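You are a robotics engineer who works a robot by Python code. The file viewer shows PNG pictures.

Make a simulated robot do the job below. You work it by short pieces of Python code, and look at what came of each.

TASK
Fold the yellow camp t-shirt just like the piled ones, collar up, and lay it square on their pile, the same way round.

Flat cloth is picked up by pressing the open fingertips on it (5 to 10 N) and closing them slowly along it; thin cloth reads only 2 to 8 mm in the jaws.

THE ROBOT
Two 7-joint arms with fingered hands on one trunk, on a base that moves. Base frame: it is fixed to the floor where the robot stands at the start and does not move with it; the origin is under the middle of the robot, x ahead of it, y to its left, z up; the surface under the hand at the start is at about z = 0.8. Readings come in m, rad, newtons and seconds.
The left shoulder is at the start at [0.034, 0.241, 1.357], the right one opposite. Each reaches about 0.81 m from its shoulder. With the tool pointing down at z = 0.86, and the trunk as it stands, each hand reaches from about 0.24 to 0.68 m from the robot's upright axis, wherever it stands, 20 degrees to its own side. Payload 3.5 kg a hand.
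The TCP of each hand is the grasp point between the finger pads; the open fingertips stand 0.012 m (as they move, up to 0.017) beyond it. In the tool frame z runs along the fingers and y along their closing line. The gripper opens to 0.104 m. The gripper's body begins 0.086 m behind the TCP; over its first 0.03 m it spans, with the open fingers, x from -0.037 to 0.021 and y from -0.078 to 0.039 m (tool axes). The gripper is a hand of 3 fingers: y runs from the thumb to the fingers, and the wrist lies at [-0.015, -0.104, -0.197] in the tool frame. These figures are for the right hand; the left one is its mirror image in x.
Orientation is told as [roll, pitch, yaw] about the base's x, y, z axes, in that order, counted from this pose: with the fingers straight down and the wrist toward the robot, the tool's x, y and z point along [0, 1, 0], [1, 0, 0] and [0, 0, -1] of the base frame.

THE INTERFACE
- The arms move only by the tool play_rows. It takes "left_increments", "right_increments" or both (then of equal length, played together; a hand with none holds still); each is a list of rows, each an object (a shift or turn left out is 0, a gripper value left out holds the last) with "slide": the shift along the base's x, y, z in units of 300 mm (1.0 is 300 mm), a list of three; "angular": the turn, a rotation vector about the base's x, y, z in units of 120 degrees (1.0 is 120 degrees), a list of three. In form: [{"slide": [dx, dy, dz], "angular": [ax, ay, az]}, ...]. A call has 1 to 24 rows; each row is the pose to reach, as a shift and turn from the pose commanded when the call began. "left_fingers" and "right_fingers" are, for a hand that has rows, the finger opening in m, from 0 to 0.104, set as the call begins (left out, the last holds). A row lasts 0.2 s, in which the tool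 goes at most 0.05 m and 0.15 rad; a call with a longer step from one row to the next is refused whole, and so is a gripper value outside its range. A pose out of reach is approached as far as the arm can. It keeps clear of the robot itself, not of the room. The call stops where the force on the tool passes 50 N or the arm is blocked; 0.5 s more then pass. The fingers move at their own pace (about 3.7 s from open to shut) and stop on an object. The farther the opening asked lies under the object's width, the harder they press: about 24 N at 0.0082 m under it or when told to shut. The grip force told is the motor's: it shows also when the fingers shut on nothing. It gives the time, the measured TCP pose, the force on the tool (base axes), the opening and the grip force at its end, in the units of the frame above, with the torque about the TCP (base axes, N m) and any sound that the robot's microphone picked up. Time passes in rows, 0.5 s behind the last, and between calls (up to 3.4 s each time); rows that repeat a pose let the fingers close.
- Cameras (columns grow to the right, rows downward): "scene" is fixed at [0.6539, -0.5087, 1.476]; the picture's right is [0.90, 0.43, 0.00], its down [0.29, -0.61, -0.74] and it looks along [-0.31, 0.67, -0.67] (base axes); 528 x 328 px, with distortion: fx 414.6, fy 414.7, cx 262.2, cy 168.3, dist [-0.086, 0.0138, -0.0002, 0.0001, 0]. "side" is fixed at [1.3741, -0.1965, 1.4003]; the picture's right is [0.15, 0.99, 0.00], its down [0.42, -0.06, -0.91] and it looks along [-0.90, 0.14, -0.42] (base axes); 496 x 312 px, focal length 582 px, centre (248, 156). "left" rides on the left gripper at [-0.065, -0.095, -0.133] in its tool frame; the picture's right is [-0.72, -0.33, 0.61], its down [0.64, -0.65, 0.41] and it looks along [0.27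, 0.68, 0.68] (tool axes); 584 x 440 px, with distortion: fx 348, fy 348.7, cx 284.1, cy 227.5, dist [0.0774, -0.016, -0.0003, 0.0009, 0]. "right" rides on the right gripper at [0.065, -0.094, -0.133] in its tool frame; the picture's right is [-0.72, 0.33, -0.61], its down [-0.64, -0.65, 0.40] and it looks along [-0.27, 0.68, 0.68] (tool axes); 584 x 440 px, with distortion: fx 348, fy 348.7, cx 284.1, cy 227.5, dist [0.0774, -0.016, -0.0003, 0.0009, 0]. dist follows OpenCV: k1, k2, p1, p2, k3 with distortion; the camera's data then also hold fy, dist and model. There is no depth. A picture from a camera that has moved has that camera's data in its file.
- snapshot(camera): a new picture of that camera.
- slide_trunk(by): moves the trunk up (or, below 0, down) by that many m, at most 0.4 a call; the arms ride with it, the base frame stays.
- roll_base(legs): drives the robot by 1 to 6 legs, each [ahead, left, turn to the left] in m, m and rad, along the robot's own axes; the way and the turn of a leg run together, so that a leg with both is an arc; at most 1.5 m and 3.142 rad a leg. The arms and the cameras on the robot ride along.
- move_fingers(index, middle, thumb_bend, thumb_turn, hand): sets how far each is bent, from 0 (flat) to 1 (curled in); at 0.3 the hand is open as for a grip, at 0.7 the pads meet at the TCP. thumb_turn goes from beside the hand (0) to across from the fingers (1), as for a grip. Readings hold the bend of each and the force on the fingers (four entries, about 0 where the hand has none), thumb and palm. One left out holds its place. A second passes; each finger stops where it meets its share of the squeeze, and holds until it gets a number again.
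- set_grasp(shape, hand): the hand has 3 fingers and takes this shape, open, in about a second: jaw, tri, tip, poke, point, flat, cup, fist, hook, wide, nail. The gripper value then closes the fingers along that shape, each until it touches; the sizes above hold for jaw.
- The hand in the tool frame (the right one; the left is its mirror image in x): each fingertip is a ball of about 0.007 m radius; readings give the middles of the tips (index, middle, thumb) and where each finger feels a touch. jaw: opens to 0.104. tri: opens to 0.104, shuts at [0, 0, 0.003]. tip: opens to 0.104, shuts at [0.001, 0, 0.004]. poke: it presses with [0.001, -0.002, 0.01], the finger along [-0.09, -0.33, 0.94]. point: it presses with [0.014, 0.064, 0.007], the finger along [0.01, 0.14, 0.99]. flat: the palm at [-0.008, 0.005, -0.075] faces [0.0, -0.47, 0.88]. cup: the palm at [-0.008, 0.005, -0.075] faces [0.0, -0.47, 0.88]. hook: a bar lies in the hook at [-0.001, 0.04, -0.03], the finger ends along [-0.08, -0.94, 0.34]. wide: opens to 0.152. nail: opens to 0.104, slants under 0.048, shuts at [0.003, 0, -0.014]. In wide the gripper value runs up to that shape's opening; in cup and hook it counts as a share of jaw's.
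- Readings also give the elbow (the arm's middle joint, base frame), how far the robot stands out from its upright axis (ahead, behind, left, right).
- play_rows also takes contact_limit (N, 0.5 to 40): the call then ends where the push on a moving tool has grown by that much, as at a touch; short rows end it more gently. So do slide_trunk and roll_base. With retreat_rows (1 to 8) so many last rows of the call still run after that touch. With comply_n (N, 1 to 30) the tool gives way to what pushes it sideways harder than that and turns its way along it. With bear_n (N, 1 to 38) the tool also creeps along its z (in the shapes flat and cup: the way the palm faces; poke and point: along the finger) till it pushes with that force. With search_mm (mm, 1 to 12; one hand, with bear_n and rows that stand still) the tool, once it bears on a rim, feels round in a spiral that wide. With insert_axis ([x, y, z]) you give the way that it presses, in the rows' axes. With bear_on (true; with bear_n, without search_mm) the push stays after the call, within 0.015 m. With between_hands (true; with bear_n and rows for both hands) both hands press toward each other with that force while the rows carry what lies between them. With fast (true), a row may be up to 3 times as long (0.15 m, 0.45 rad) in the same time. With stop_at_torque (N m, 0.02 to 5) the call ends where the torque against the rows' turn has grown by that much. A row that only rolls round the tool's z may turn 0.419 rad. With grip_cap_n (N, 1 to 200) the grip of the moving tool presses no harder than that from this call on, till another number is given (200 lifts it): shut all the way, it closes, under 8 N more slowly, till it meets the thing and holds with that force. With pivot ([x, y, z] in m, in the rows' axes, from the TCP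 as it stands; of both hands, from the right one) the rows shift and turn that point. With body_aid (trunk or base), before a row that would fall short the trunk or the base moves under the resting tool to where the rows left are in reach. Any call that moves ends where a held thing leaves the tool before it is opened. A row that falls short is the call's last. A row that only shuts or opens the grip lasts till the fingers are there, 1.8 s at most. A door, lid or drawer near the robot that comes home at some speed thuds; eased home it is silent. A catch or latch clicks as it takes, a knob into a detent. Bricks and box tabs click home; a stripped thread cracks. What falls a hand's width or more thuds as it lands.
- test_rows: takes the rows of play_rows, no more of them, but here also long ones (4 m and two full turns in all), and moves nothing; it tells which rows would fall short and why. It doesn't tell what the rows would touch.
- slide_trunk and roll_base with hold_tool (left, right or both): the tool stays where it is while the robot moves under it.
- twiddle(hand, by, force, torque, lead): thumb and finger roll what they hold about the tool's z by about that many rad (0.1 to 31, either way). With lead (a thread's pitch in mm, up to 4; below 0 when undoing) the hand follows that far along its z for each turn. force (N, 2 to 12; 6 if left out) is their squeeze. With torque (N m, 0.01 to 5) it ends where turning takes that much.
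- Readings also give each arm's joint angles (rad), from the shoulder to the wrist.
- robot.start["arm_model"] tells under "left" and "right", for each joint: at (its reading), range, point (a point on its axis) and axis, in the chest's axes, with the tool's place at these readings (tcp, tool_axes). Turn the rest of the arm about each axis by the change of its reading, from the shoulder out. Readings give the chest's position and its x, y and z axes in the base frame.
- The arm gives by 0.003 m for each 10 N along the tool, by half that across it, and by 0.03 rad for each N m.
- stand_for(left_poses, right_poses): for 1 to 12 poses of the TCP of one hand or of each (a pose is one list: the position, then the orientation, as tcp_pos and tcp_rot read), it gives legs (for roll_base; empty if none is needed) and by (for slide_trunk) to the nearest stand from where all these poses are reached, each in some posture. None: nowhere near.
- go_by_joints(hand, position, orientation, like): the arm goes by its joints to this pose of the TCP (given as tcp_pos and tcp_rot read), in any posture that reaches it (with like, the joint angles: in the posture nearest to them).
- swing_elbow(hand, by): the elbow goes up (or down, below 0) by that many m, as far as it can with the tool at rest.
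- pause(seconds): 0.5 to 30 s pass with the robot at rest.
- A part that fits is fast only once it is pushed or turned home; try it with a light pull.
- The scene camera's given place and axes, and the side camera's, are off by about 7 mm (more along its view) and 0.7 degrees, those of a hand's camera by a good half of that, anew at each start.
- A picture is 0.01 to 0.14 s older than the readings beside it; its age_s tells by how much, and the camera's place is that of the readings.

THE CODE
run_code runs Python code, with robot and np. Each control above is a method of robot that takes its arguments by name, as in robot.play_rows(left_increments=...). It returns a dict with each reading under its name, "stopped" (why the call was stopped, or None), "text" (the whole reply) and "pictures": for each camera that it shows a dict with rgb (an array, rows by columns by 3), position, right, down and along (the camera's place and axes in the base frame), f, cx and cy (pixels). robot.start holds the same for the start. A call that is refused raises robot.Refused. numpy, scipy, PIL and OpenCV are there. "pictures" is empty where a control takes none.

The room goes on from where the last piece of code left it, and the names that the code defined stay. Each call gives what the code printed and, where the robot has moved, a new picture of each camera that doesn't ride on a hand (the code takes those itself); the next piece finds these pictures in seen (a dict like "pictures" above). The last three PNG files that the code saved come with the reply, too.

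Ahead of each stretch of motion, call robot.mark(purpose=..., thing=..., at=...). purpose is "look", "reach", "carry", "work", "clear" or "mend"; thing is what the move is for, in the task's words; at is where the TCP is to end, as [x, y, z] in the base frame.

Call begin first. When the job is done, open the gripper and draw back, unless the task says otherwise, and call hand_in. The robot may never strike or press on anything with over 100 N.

Request:
begin()

```text
The code runs in /workdir/runs/start0.
t: 0.0
left_tcp_pos: [0.4298, 0.0886, 1.1168]
left_tcp_rot: [0.0, 0.0, 0.0]
left_wrist_force: [0.0, 0.0, 0.0]
left_moment: [0.0, 0.0, 0.0]
left_finger_gap: 0.1037
left_gripper_force: 0.0
left_shape: jaw
left_bend: [0.3, 0.3, 0.3, 0.97]
left_finger forces: [0.0, 0.0, 0.0, 0.0, 0.0, 0.0]
left_fingertips: [[-0.0061, 0.0581, 0.0026], [0.0109, 0.0584, 0.0038], [0.0001, -0.0589, 0.0022]]
left_joint angles: [1.243, 0.56, -1.337, 2.159, 0.677, -1.707, 1.426]
left_elbow: [0.289, 0.377, 1.266]
right_tcp_pos: [0.3805, -0.2281, 1.0609]
right_tcp_rot: [0.0, 0.0, 0.0]
right_wrist_force: [0.0, 0.0, 0.0]
right_moment: [0.0, 0.0, 0.0]
right_finger_gap: 0.1037
right_gripper_force: 0.1
right_shape: jaw
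right_bend: [0.3, 0.3, 0.3, 0.97]
right_finger forces: [0.0, 0.0, 0.0, 0.0, 0.1, 0.0]
right_fingertips: [[0.0062, 0.0579, 0.0027], [-0.0109, 0.0599, 0.0041], [-0.0004, -0.0595, 0.0027]]
right_joint angles: [0.112, 0.26, -0.117, 2.412, 0.157, -1.803, 0.278]
right_elbow: [0.084, -0.315, 1.068]
trunk travel left (down, up): [-0.452, 0.302]
robot x, y, heading: [0.0009, -0.0037, 0.0]
stands out: [0.51, 0.24, 0.44, 0.37]
chest position: [0.0138, -0.0, 1.3577]
chest axes: [[0.9993, 0.0, -0.0383], [0.0, 1.0, 0.0], [0.0383, 0.0, 0.9993]]
at 0 s; pictures: scene, side
```

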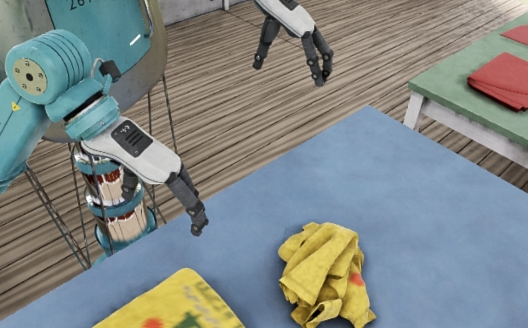

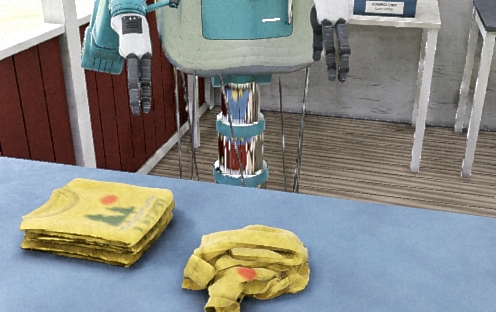

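```python
import numpy as np, cv2, os
from PIL import Image
print(os.getcwd())
print(robot.start.keys())
P={}
for c in ['scene','side','left','right']:
    r=robot.snapshot(camera=c)
    P[c]=r['pictures'][c]
    print(c,{k:v for k,v in P[c].items() if k!='rgb'})
def save(name,img,s=2):
    Image.fromarray(img).resize((int(img.shape[1]*s),int(img.shape[0]*s)),Image.LANCZOS).save(name)
save('side.png',P['side']['rgb'],3)
save('left.png',P['left']['rgb'])
save('right.png',P['right']['rgb'])
print(robot.start['arm_model'])
```

```text
/workdir/runs/start0
dict_keys(['stopped', 'text', 't', 'left_tcp_pos', 'left_tcp_rot', 'left_wrist_force', 'left_moment', 'left_finger_gap', 'left_gripper_force', 'left_shape', 'left_bend', 'left_finger forces', 'left_fingertips', 'left_joint angles', 'left_elbow', 'right_tcp_pos', 'right_tcp_rot', 'right_wrist_force', 'right_moment', 'right_finger_gap', 'right_gripper_force', 'right_shape', 'right_bend', 'right_finger forces', 'right_fingertips', 'right_joint angles', 'right_elbow', 'trunk travel left (down, up)', 'robot x, y, heading', 'stands out', 'chest position', 'chest axes', 'pictures', 'arm_model'])
scene {'position': array([ 0.6539, -0.5087,  1.476 ]), 'right': array([0.9049, 0.4257, 0.    ]), 'down': array([ 0.2869, -0.6099, -0.7387]), 'along': array([-0.3145,  0.6684, -0.674 ]), 'f': 414.6, 'cx': 262.2, 'cy': 168.3, 'fy': 414.7, 'dist': array([-0.086 ,  0.0138, -0.0002,  0.0001,  0.    ]), 'model': 'radial', 'age_s': 0.101}
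side {'position': array([ 1.3741, -0.1965,  1.4003]), 'right': array([0.1518, 0.9884, 0.    ]), 'down': array([ 0.4161, -0.0639, -0.9071]), 'along': array([-0.8966,  0.1377, -0.421 ]), 'f': 582.2, 'cx': 248.0, 'cy': 156.0, 'age_s': 0.089}
left {'position': array([0.3359, 0.0246, 1.2488]), 'right': array([-0.3261, -0.7193, -0.6135]), 'down': array([-0.651 ,  0.6413, -0.406 ]), 'along': array([ 0.6854,  0.2671, -0.6775]), 'f': 348.0, 'cx': 284.1, 'cy': 227.5, 'fy': 348.7, 'dist': array([ 0.0774, -0.016 , -0.0003,  0.0009,  0.    ]), 'model': 'radial', 'age_s': 0.098}
right {'position': array([ 0.2867, -0.1628,  1.1944]), 'right': array([ 0.3246, -0.7192,  0.6143]), 'down': array([-0.6522, -0.6406, -0.4053]), 'along': array([ 0.685 , -0.269 , -0.6771]), 'f': 348.0, 'cx': 284.1, 'cy': 227.5, 'fy': 348.7, 'dist': array([ 0.0774, -0.016 , -0.0003,  0.0009,  0.    ]), 'model': 'radial', 'age_s': 0.09}
{'left': {'at': [1.24302, 0.5606, -1.3364, 2.15984, 0.67649, -1.70693, 1.42663], 'range': [[-1.15192, 2.96706], [-0.40143, 2.56563], [-2.56563, 2.56563], [0.03491, 2.51327], [-2.86234, 2.86234], [-2.00713, 2.00713], [-3.00197, 3.00197]], 'point': [[0.02, 0.1735, 0.0], [0.02, 0.2405, 0.0], [0.0926, 0.2886, -0.0247], [0.2781, 0.3772, -0.0807], [0.3083, 0.2894, -0.0689], [0.3129, 0.1038, -0.0318], [0.3476, 0.1038, -0.0744]], 'axis': [[0.0, -1.0, 0.0], [0.3219, 0.0, 0.9468], [-0.8019, -0.5317, 0.2726], [-0.1962, -0.1967, -0.9606], [-0.0239, 0.9803, -0.1959], [-0.7666, -0.1437, -0.6258], [-0.6325, 0.0008, 0.7746]], 'slides': [False, False, False, False, False, False, False], 'tcp': [0.4249, 0.0885, -0.2248], 'tool_axes': [[0.0005, 1.0, -0.0007], [0.9992, -0.0005, 0.039], [0.039, -0.0007, -0.9992]]}, 'right': {'at': [0.1124, 0.2604, -0.11624, 2.41152, 0.15725, -1.8024, 0.27698], 'range':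 [[-1.15192, 2.96706], [-0.40143, 2.56563], [-2.56563, 2.56563], [0.03491, 2.51327], [-2.86234, 2.86234], [-2.00713, 2.00713], [-3.00197, 3.00197]], 'point': [[0.02, -0.1735, 0.0], [0.02, -0.2405, 0.0], [0.0298, -0.2638, -0.0869], [0.0811, -0.3149, -0.2873], [0.1561, -0.2937, -0.2353], [0.2658, -0.2433, -0.0896], [0.3006, -0.2432, -0.1322]], 'axis': [[0.0, -1.0, 0.0], [-0.9937, 0.0, -0.1121], [0.1083, -0.2574, -0.9602], [0.0866, -0.9598, 0.2671], [0.5798, 0.2666, 0.7699], [0.2125, -0.9617, 0.173], [0.6325, 0.0004, -0.7746]], 'slides': [False, False, False, False, False, False, False], 'tcp': [0.3779, -0.2281, -0.2826], 'tool_axes': [[-0.0006, 1.0, 0.0], [0.9992, 0.0006, 0.0389], [0.0389, 0.0, -0.9992]]}}
at 0 s; pictures: side.png, left.png, right.png
```

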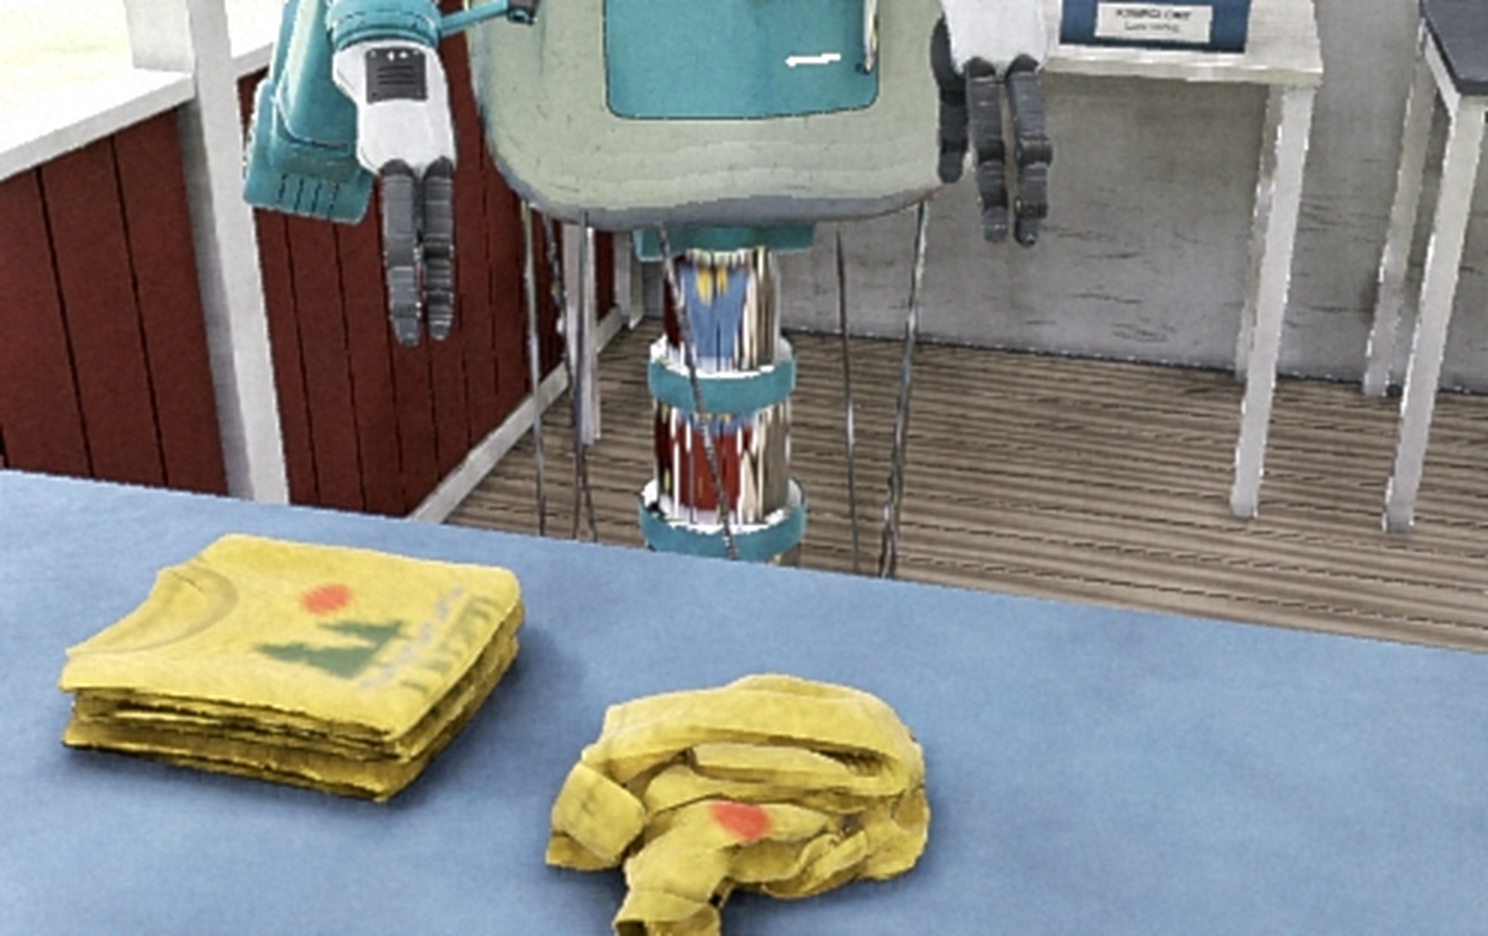

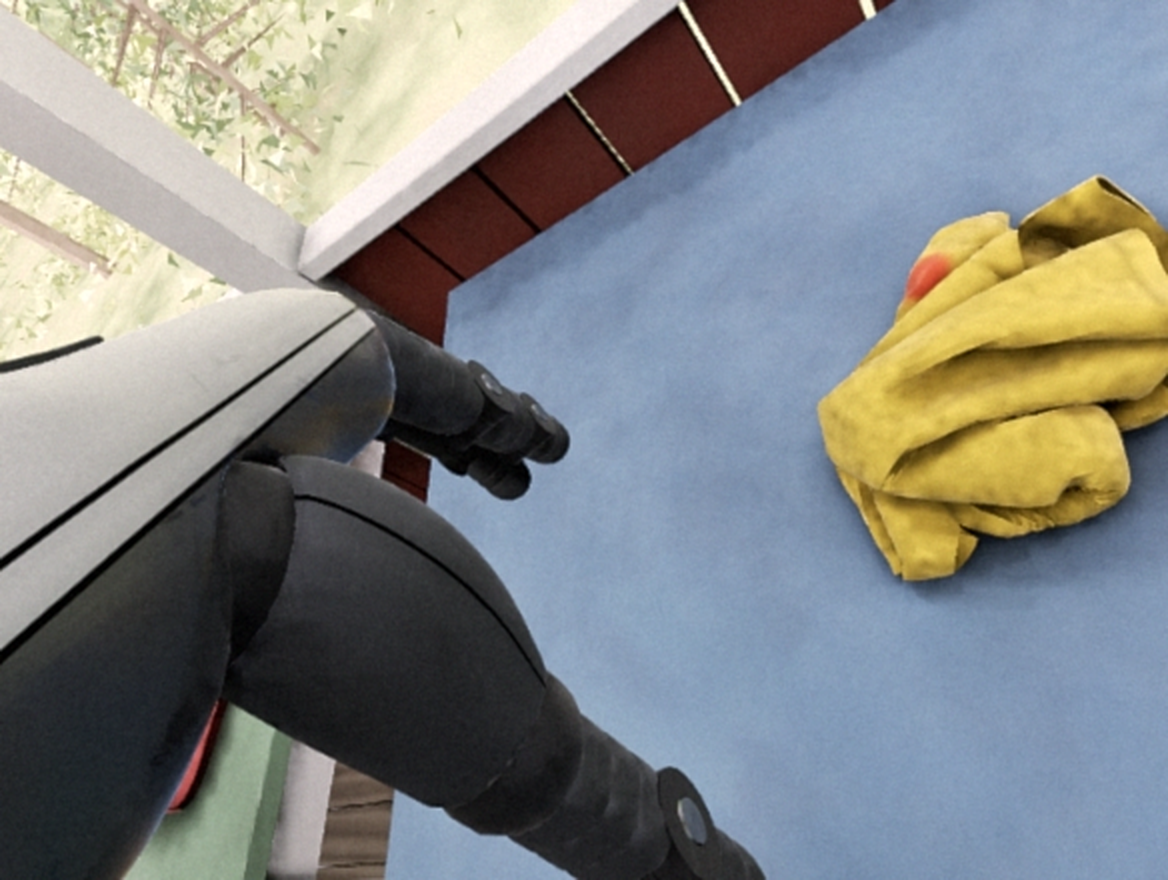

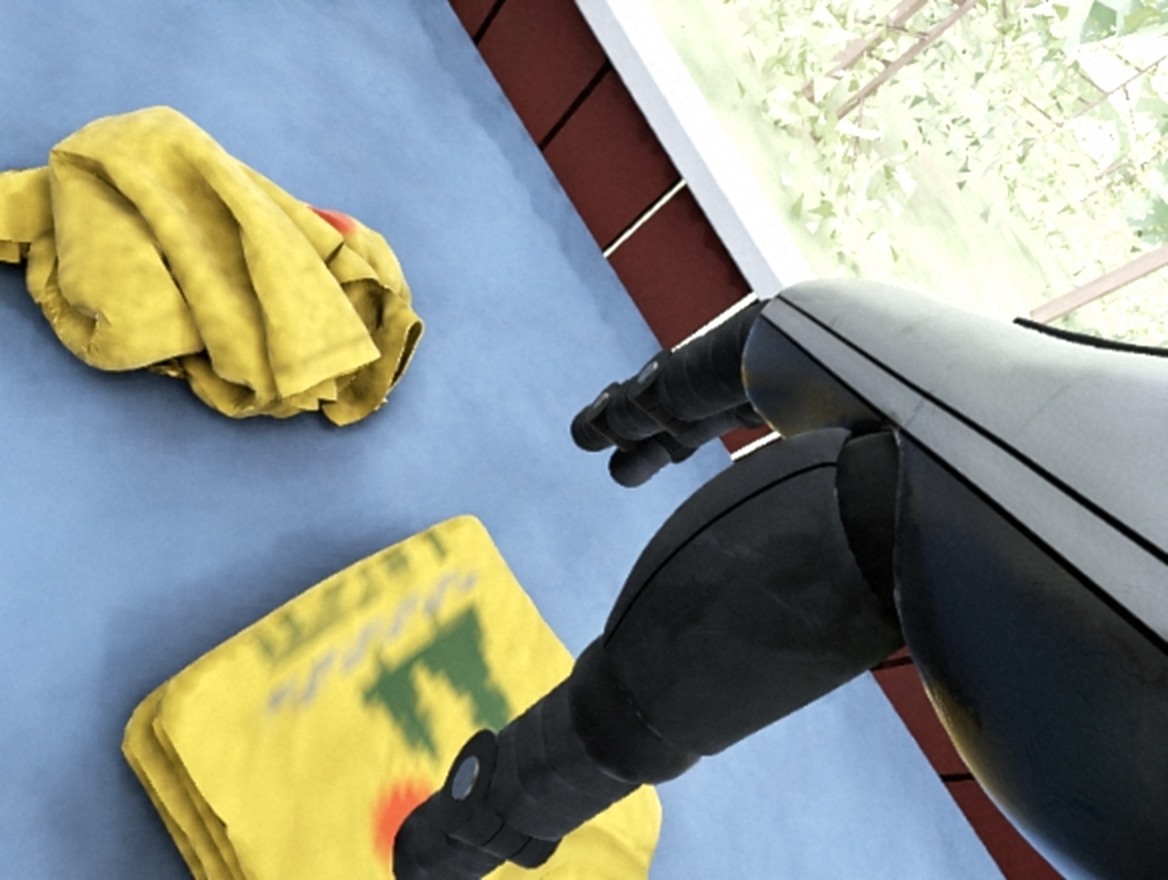

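```python
def camK(p):
    return np.array([[p['f'],0,p['cx']],[0,p.get('fy',p['f']),p['cy']],[0,0,1.]]), np.array(p.get('dist',np.zeros(5)),float)
def camR(p): return np.array([p['right'],p['down'],p['along']],float)
def proj(p,X):
    X=np.atleast_2d(np.array(X,float)); K,d=camK(p)
    c=(X-p['position'])@camR(p).T
    z=np.where(c[:,2]>1e-3,c[:,2],np.nan)
    x=c[:,0]/z;y=c[:,1]/z;r2=x*x+y*y
    rad=1+d[0]*r2+d[1]*r2*r2+d[4]*r2**3
    xd=x*rad+2*d[2]*x*y+d[3]*(r2+2*x*x); yd=y*rad+d[2]*(r2+2*y*y)+2*d[3]*x*y
    u=K[0,0]*xd+K[0,2]; v=K[1,1]*yd+K[1,2]
    bad=~(r2<2.0); u[bad]=-1e4; v[bad]=-1e4
    return np.stack([u,v],1)
def ray(p,uv):
    K,d=camK(p)
    n=cv2.undistortPoints(np.array(uv,float).reshape(-1,1,2),K,d).reshape(-1,2)
    r=np.c_[n,np.ones(len(n))]@camR(p)
    return r/np.linalg.norm(r,axis=1,keepdims=True)
def unproj(p,uv,z=0.8):
    r=ray(p,uv); t=(z-p['position'][2])/r[:,2]
    return p['position']+r*t[:,None]
def tri(obs):
    A=np.zeros((3,3));b=np.zeros(3)
    for p,uv in obs:
        r=ray(p,uv)[0];M=np.eye(3)-np.outer(r,r);A+=M;b+=M@p['position']
    X=np.linalg.solve(A,b)
    return X,[float(np.linalg.norm(np.cross(X-p['position'],ray(p,uv)[0]))) for p,uv in obs]
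def top(p,z=0.8,xr=(0.15,1.05),yr=(-0.75,0.65),s=800,grid=True):
    # picture: up=+x, left=+y
    H=int((xr[1]-xr[0])*s);W=int((yr[1]-yr[0])*s)
    xs=xr[1]-(np.arange(H)+.5)/s; ys=yr[1]-(np.arange(W)+.5)/s
    Y,X=np.meshgrid(ys,xs)
    uv=proj(p,np.c_[X.ravel(),Y.ravel(),np.full(X.size,z)]).astype(np.float32)
    im=cv2.remap(p['rgb'],uv[:,0].reshape(H,W),uv[:,1].reshape(H,W),cv2.INTER_CUBIC)
    im=np.ascontiguousarray(im)
    if grid:
        o=im.copy()
        for x in np.arange(np.ceil(xr[0]*10)/10,xr[1],0.1):
            r=int((xr[1]-x)*s);cv2.line(o,(0,r),(W,r),(255,255,255),1)
        for y in np.arange(np.ceil(yr[0]*10)/10,yr[1],0.1):
            c=int((yr[1]-y)*s);cv2.line(o,(c,0),(c,H),(255,255,255),1)
        im=cv2.addWeighted(im,0.7,o,0.3,0)
        for x in np.arange(np.ceil(xr[0]*10)/10,xr[1],0.1):
            r=int((xr[1]-x)*s);cv2.putText(im,'%.1f'%x,(2,r-2),0,0.45,(255,0,255),1)
        for y in np.arange(np.ceil(yr[0]*10)/10,yr[1],0.1):
            c=int((yr[1]-y)*s);cv2.putText(im,'%.1f'%y,(c+2,12),0,0.45,(255,0,255),1)
    return im
Image.fromarray(np.vstack([top(P['scene'],xr=(0.15,1.15),yr=(-0.8,0.8),s=600),top(P['side'],xr=(0.15,1.15),yr=(-0.8,0.8),s=600)])).save('t1.png')
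Image.fromarray(np.vstack([top(P['left'],xr=(0.15,1.15),yr=(-0.8,0.8),s=600),top(P['right'],xr=(0.15,1.15),yr=(-0.8,0.8),s=600)])).save('t2.png')
save('scene.png',P['scene']['rgb'],3)
```

```text
at 0 s; pictures: t1.png, t2.png, scene.png
```

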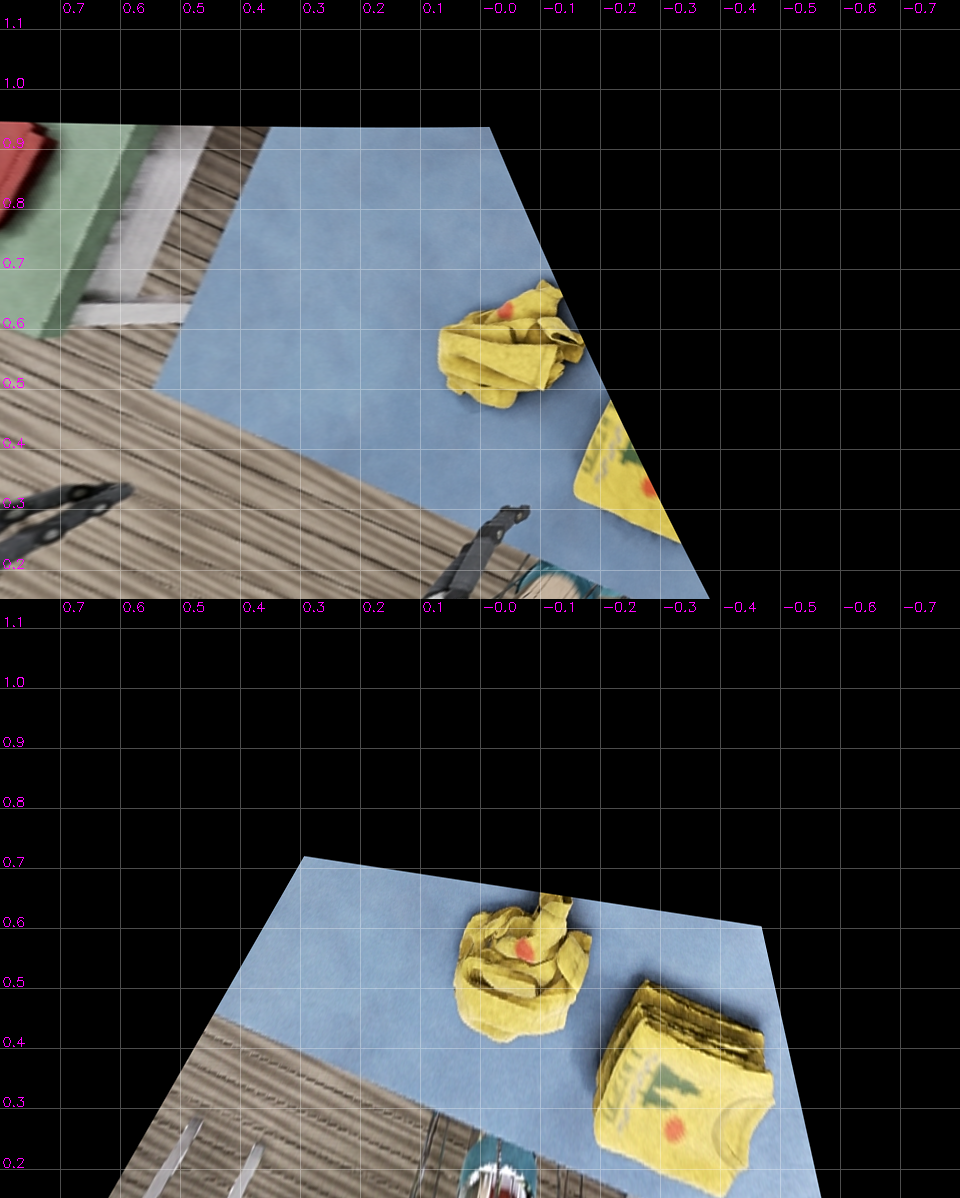

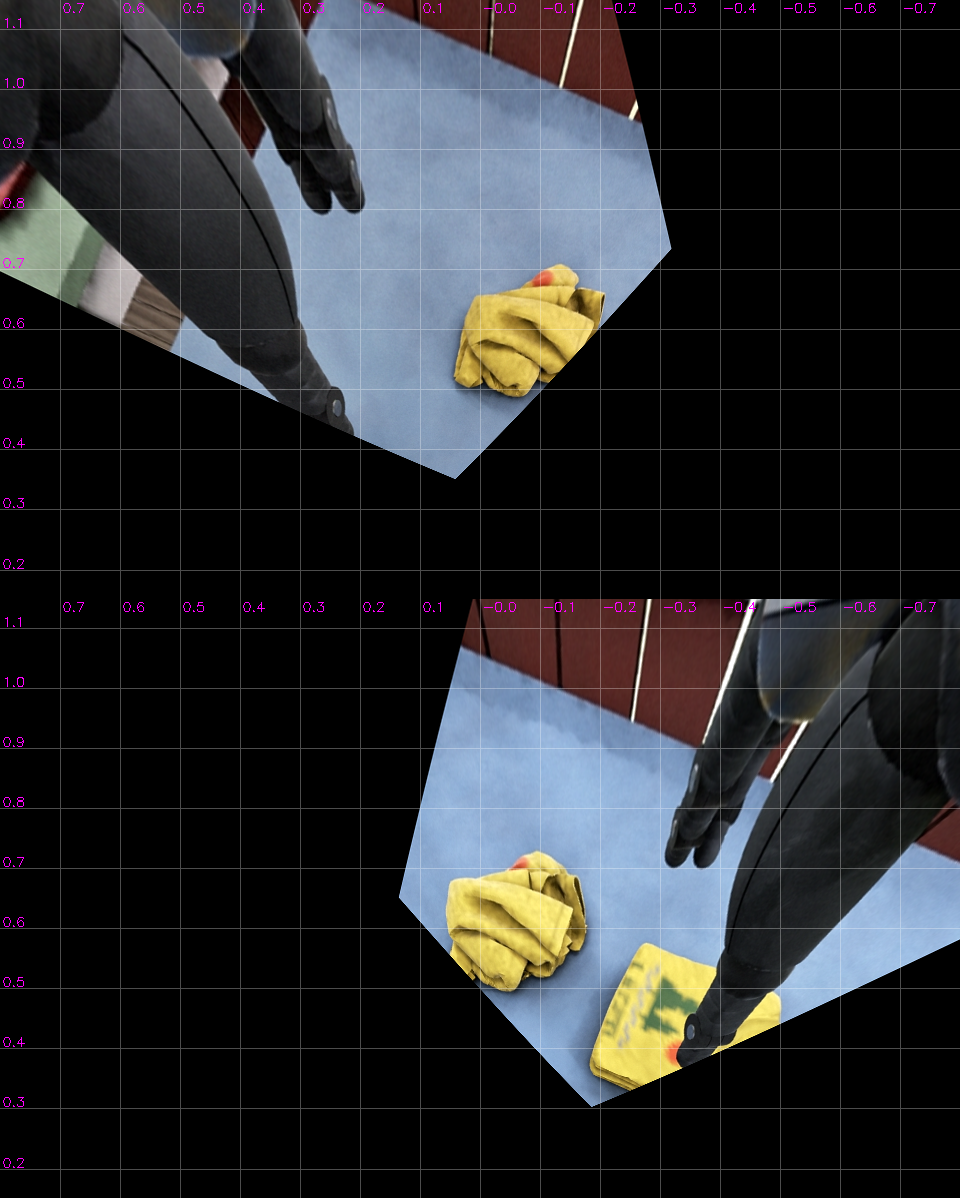

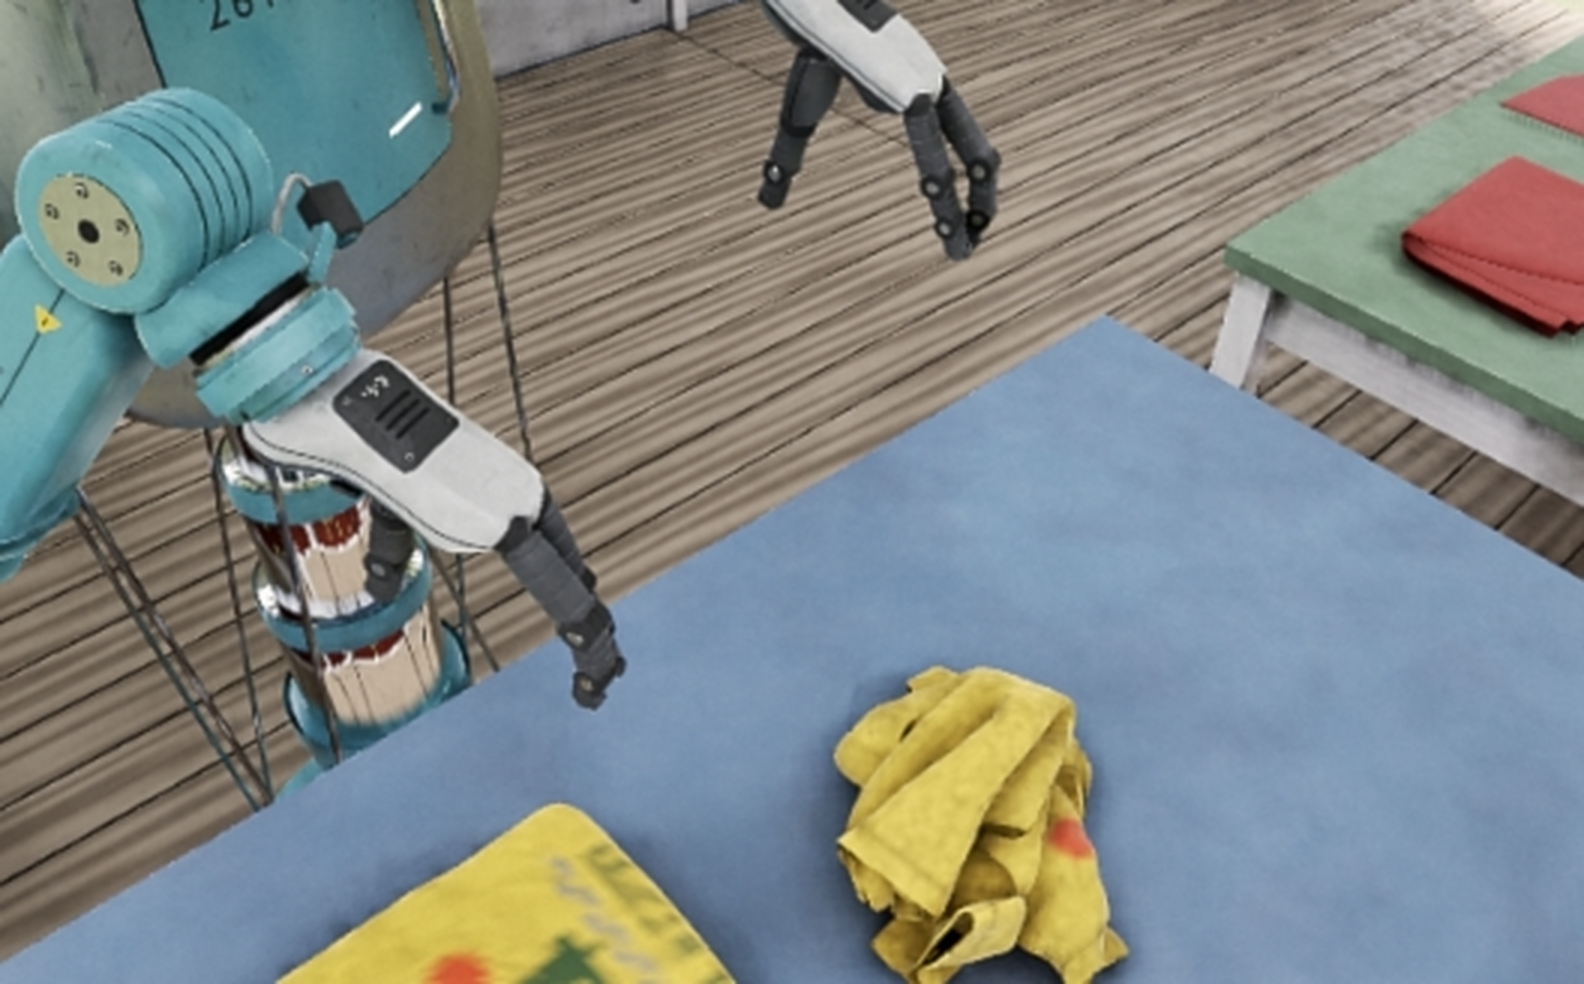

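```python
def px(u,v,s): return [(u+.5)/s-.5,(v+.5)/s-.5]
print('far fold',tri([(P['side'],px(395,735,3)),(P['right'],px(470,516,2))]))
print('near fold',tri([(P['side'],px(515,572,3)),(P['right'],px(160,700,2)),(P['scene'],px(555,803,3))]))
print('sun',tri([(P['side'],px(327,599,3)),(P['right'],px(410,820,2)),(P['scene'],px(458,972,3))]))
print('sun on shirt',tri([(P['side'],px(740,820,3)),(P['left'],px(928,275,2)),(P['scene'],px(1070,838,3))]))
print('table corner',unproj(P['scene'],px(1105,316,3)),unproj(P['scene'],px(0,963,3)),unproj(P['scene'],px(1583,578,3)))
print('edge side',unproj(P['side'],px(0,468,3)),unproj(P['side'],px(1487,655,3)))
print('far', unproj(P['left'],px(449,291,2)),unproj(P['left'],px(900,0,2)),unproj(P['right'],px(448,0,2)),unproj(P['right'],px(1005,879,2)))
def crop(p,box,s):
    x0,y0,x1,y1=box
    return np.array(Image.fromarray(p['rgb'][y0:y1,x0:x1]).resize((int((x1-x0)*s),int((y1-y0)*s)),Image.BICUBIC))
def avg(c,n=6):
    ps=[robot.snapshot(camera=c)['pictures'][c] for _ in range(n)]
    p=dict(ps[-1]); p['rgb']=np.mean([q['rgb'] for q in ps],0).round().astype(np.uint8); return p
A={c:avg(c) for c in P}
Image.fromarray(crop(A['side'],(10,165,190,280),8)).save('a.png')
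a=crop(A['side'],(170,215,320,312),5); b=crop(A['scene'],(260,212,410,328),5)
c=crop(A['left'],(400,80,584,300),4); d=crop(A['right'],(0,40,220,225),4)
def mosaic(ims,cols=2):
    h=max(i.shape[0] for i in ims);w=max(i.shape[1] for i in ims)
    rows=(len(ims)+cols-1)//cols
    M=np.zeros((rows*h,cols*w,3),np.uint8)
    for k,i in enumerate(ims): M[(k//cols)*h:(k//cols)*h+i.shape[0],(k%cols)*w:(k%cols)*w+i.shape[1]]=i
    return M
Image.fromarray(mosaic([a,b])).save('b.png');Image.fromarray(mosaic([c,d])).save('c.png')
```

```text
far fold (array([ 0.53411613, -0.26107543,  0.85548494]), [0.0037222745830001206, 0.003722274583000021])
near fold (array([ 0.36094039, -0.18967012,  0.86390118]), [0.0033779548655232514, 0.006753569880923414, 0.006087181482791405])
sun (array([ 0.37354825, -0.30654756,  0.8632079 ]), [0.00627427444096769, 0.004277724059538505, 0.007302925737514977])
sun on shirt (array([ 0.63657131, -0.08637184,  0.85813879]), [0.003897889287527453, 0.0029769185703885093, 0.004351305493465291])
table corner [[0.50195251 0.54272646 0.8       ]] [[ 0.0864199 -0.4023935  0.8      ]] [[0.93858312 0.35118384 0.8       ]]
edge side [[ 0.00128783 -0.60175115  0.8       ]] [[0.46042766 0.44229657 0.8       ]]
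far [[1.17604581 0.25000005 0.8       ]] [[ 0.93889179 -0.27098958  0.8       ]] [[1.07237359 0.03165707 0.8       ]] [[ 0.64918678 -0.93815901  0.8       ]]
at 0 s; pictures: a.png, b.png, c.png
```

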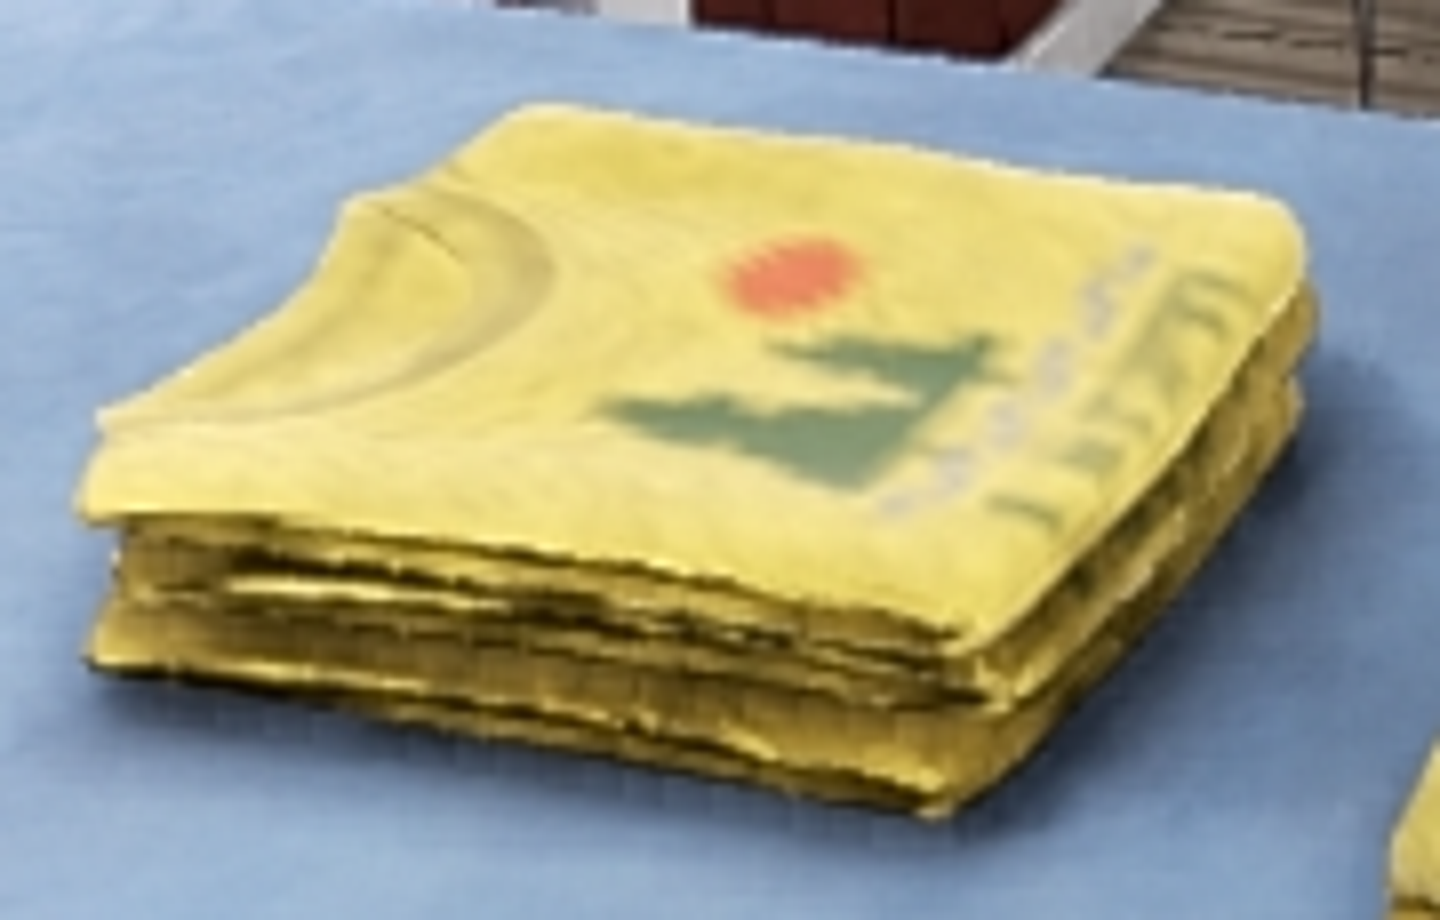

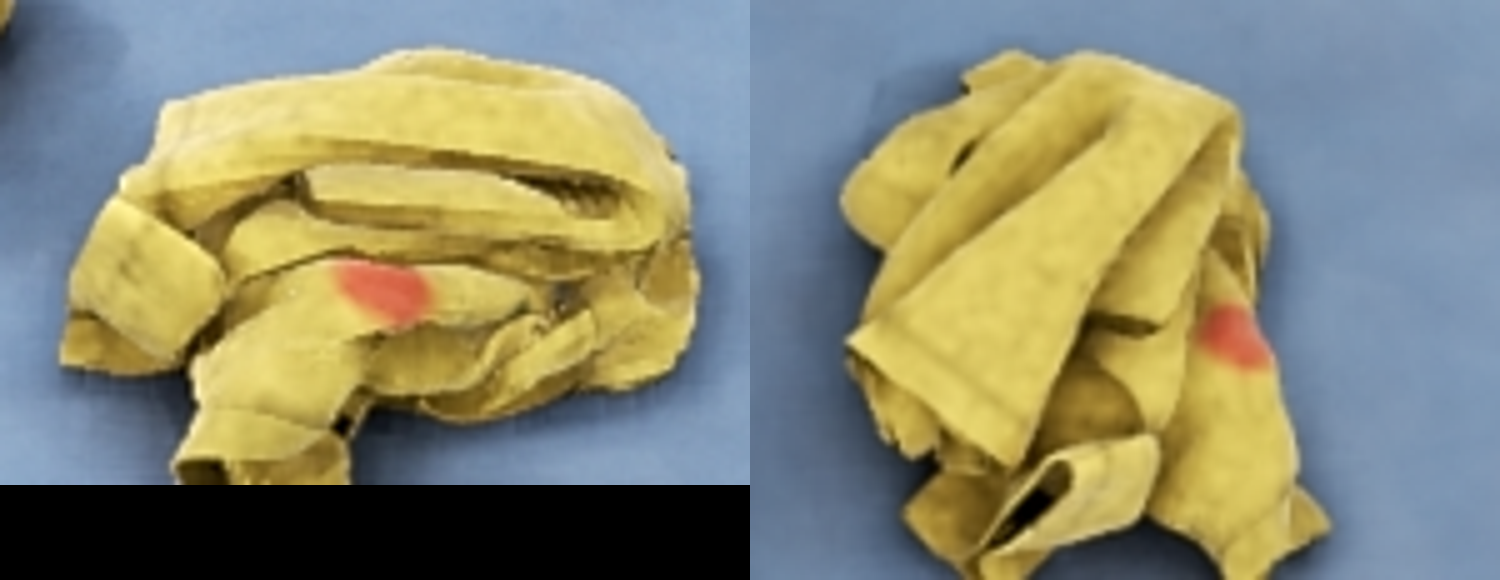

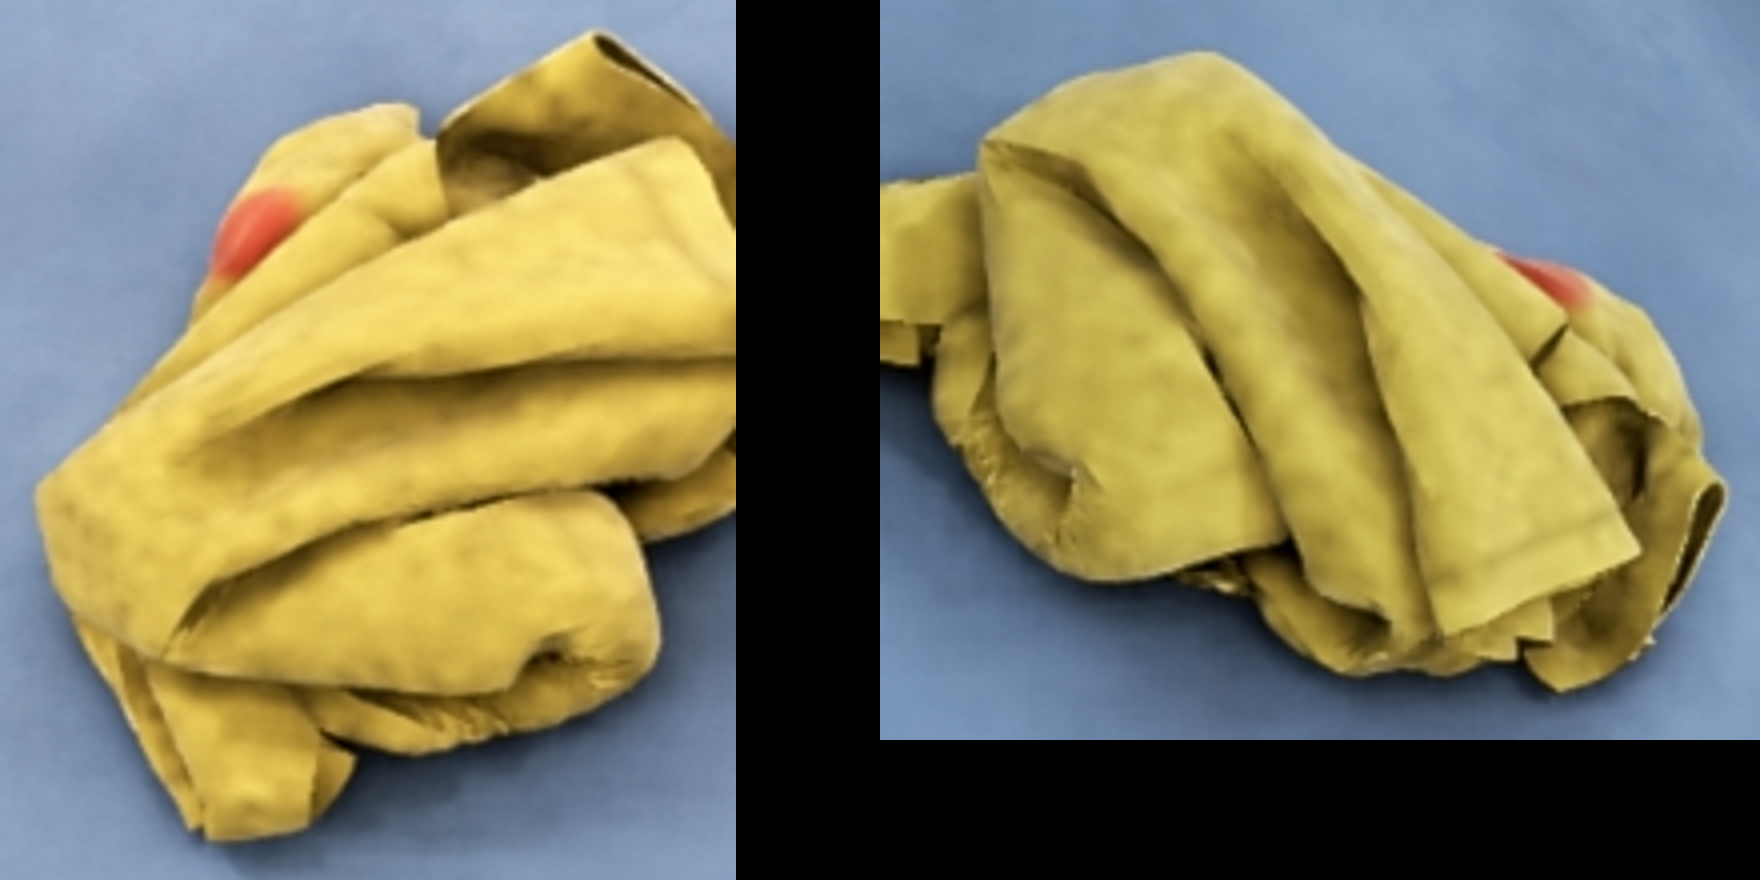

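```python
from scipy.spatial.transform import Rotation as Rot, Slerp
TH=np.radians(-23.75)
RT=Rot.from_euler('z',TH).as_matrix()
def B(p): return np.array(p,float)@RT.T     # table -> base
def T(p): return np.array(p,float)@RT       # base -> table
def ttop(p,z=0.8,ur=(0.18,1.0),vr=(-0.35,0.75),s=1000,grid=0.1):
    H=int(round((ur[1]-ur[0])*s));W=int(round((vr[1]-vr[0])*s))
    xs=ur[1]-(np.arange(H)+.5)/s; ys=vr[1]-(np.arange(W)+.5)/s
    Y,X=np.meshgrid(ys,xs)
    uv=proj(p,B(np.c_[X.ravel(),Y.ravel(),np.full(X.size,z)])).astype(np.float32)
    uv=np.nan_to_num(uv,nan=-1e4)
    im=np.ascontiguousarray(cv2.remap(p['rgb'],uv[:,0].reshape(H,W),uv[:,1].reshape(H,W),cv2.INTER_CUBIC))
    if grid:
        o=im.copy()
        us=np.arange(np.ceil(ur[0]/grid)*grid,ur[1],grid);vs=np.arange(np.ceil(vr[0]/grid)*grid,vr[1],grid)
        for x in us: r=int((ur[1]-x)*s);cv2.line(o,(0,r),(W,r),(255,255,255),1)
        for y in vs: c=int((vr[1]-y)*s);cv2.line(o,(c,0),(c,H),(255,255,255),1)
        im=cv2.addWeighted(im,0.7,o,0.3,0)
        for x in us: r=int((ur[1]-x)*s);cv2.putText(im,'%.2f'%x,(2,r-2),0,0.45,(255,0,255),1)
        for y in vs: c=int((vr[1]-y)*s);cv2.putText(im,'%.2f'%y,(c+2,12),0,0.45,(255,0,255),1)
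    return im
def show(name,im): Image.fromarray(im).save(name)
show('a.png',mosaic([ttop(A[c],0.86,(0.33,0.67),(-0.33,0.03),1800,0.05) for c in ['side','right','scene']],3))
show('b.png',mosaic([ttop(A[c],0.86,(0.38,0.72),(0.0,0.36),1800,0.05) for c in ['side','right','scene','left']],2))
def tt(*obs):
    X,e=tri(obs); return np.round(T(X),3),np.round(e,3)
# hem corners of the top pleat
print(tt((A['scene'],[260+(850-750)/5,212+345/5]),(A['right'],[(1438-880)/4,40+637/4]),(A['side'],[170+165/5,215+103/5])))
print(tt((A['scene'],[260+(1022-750)/5,212+465/5]),(A['right'],[(1640-880)/4,40+552/4]),(A['side'],[170+122/5,215+185/5])))
print('loop',tt((A['left'],[400+597/4,80+30/4]),(A['right'],[(1722-880)/4,40+485/4]),(A['side'],[170+112/5,215+197/5])))
for pose in [[0.75,0.15,0.82],[0.75,0.55,0.82],[0.85,0.35,0.82],[0.3,0.2,0.82]]:
    pass
r=robot.stand_for(left_poses=[list(B([0.75,0.55,0.82]))+[0,0,TH],list(B([0.33,0.55,0.82]))+[0,0,TH],list(B([0.55,0.4,1.35]))+[0,0,TH]],right_poses=[list(B([0.75,0.15,0.82]))+[0,0,TH],list(B([0.33,0.15,0.82]))+[0,0,TH],list(B([0.55,0.2,1.35]))+[0,0,TH]])
print(r)
```

```text
(array([0.527, 0.081, 0.852]), array([0.002, 0.005, 0.005]))
(array([0.597, 0.088, 0.861]), array([0.003, 0.004, 0.003]))
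loop (array([0.621, 0.093, 0.877]), array([0.003, 0.004, 0.002]))
{'stopped': None, 'text': 'legs: None\nby: None', 'legs': None, 'by': None, 'pictures': {}}
at 0 s; pictures: scene, side, a.png, b.png
```

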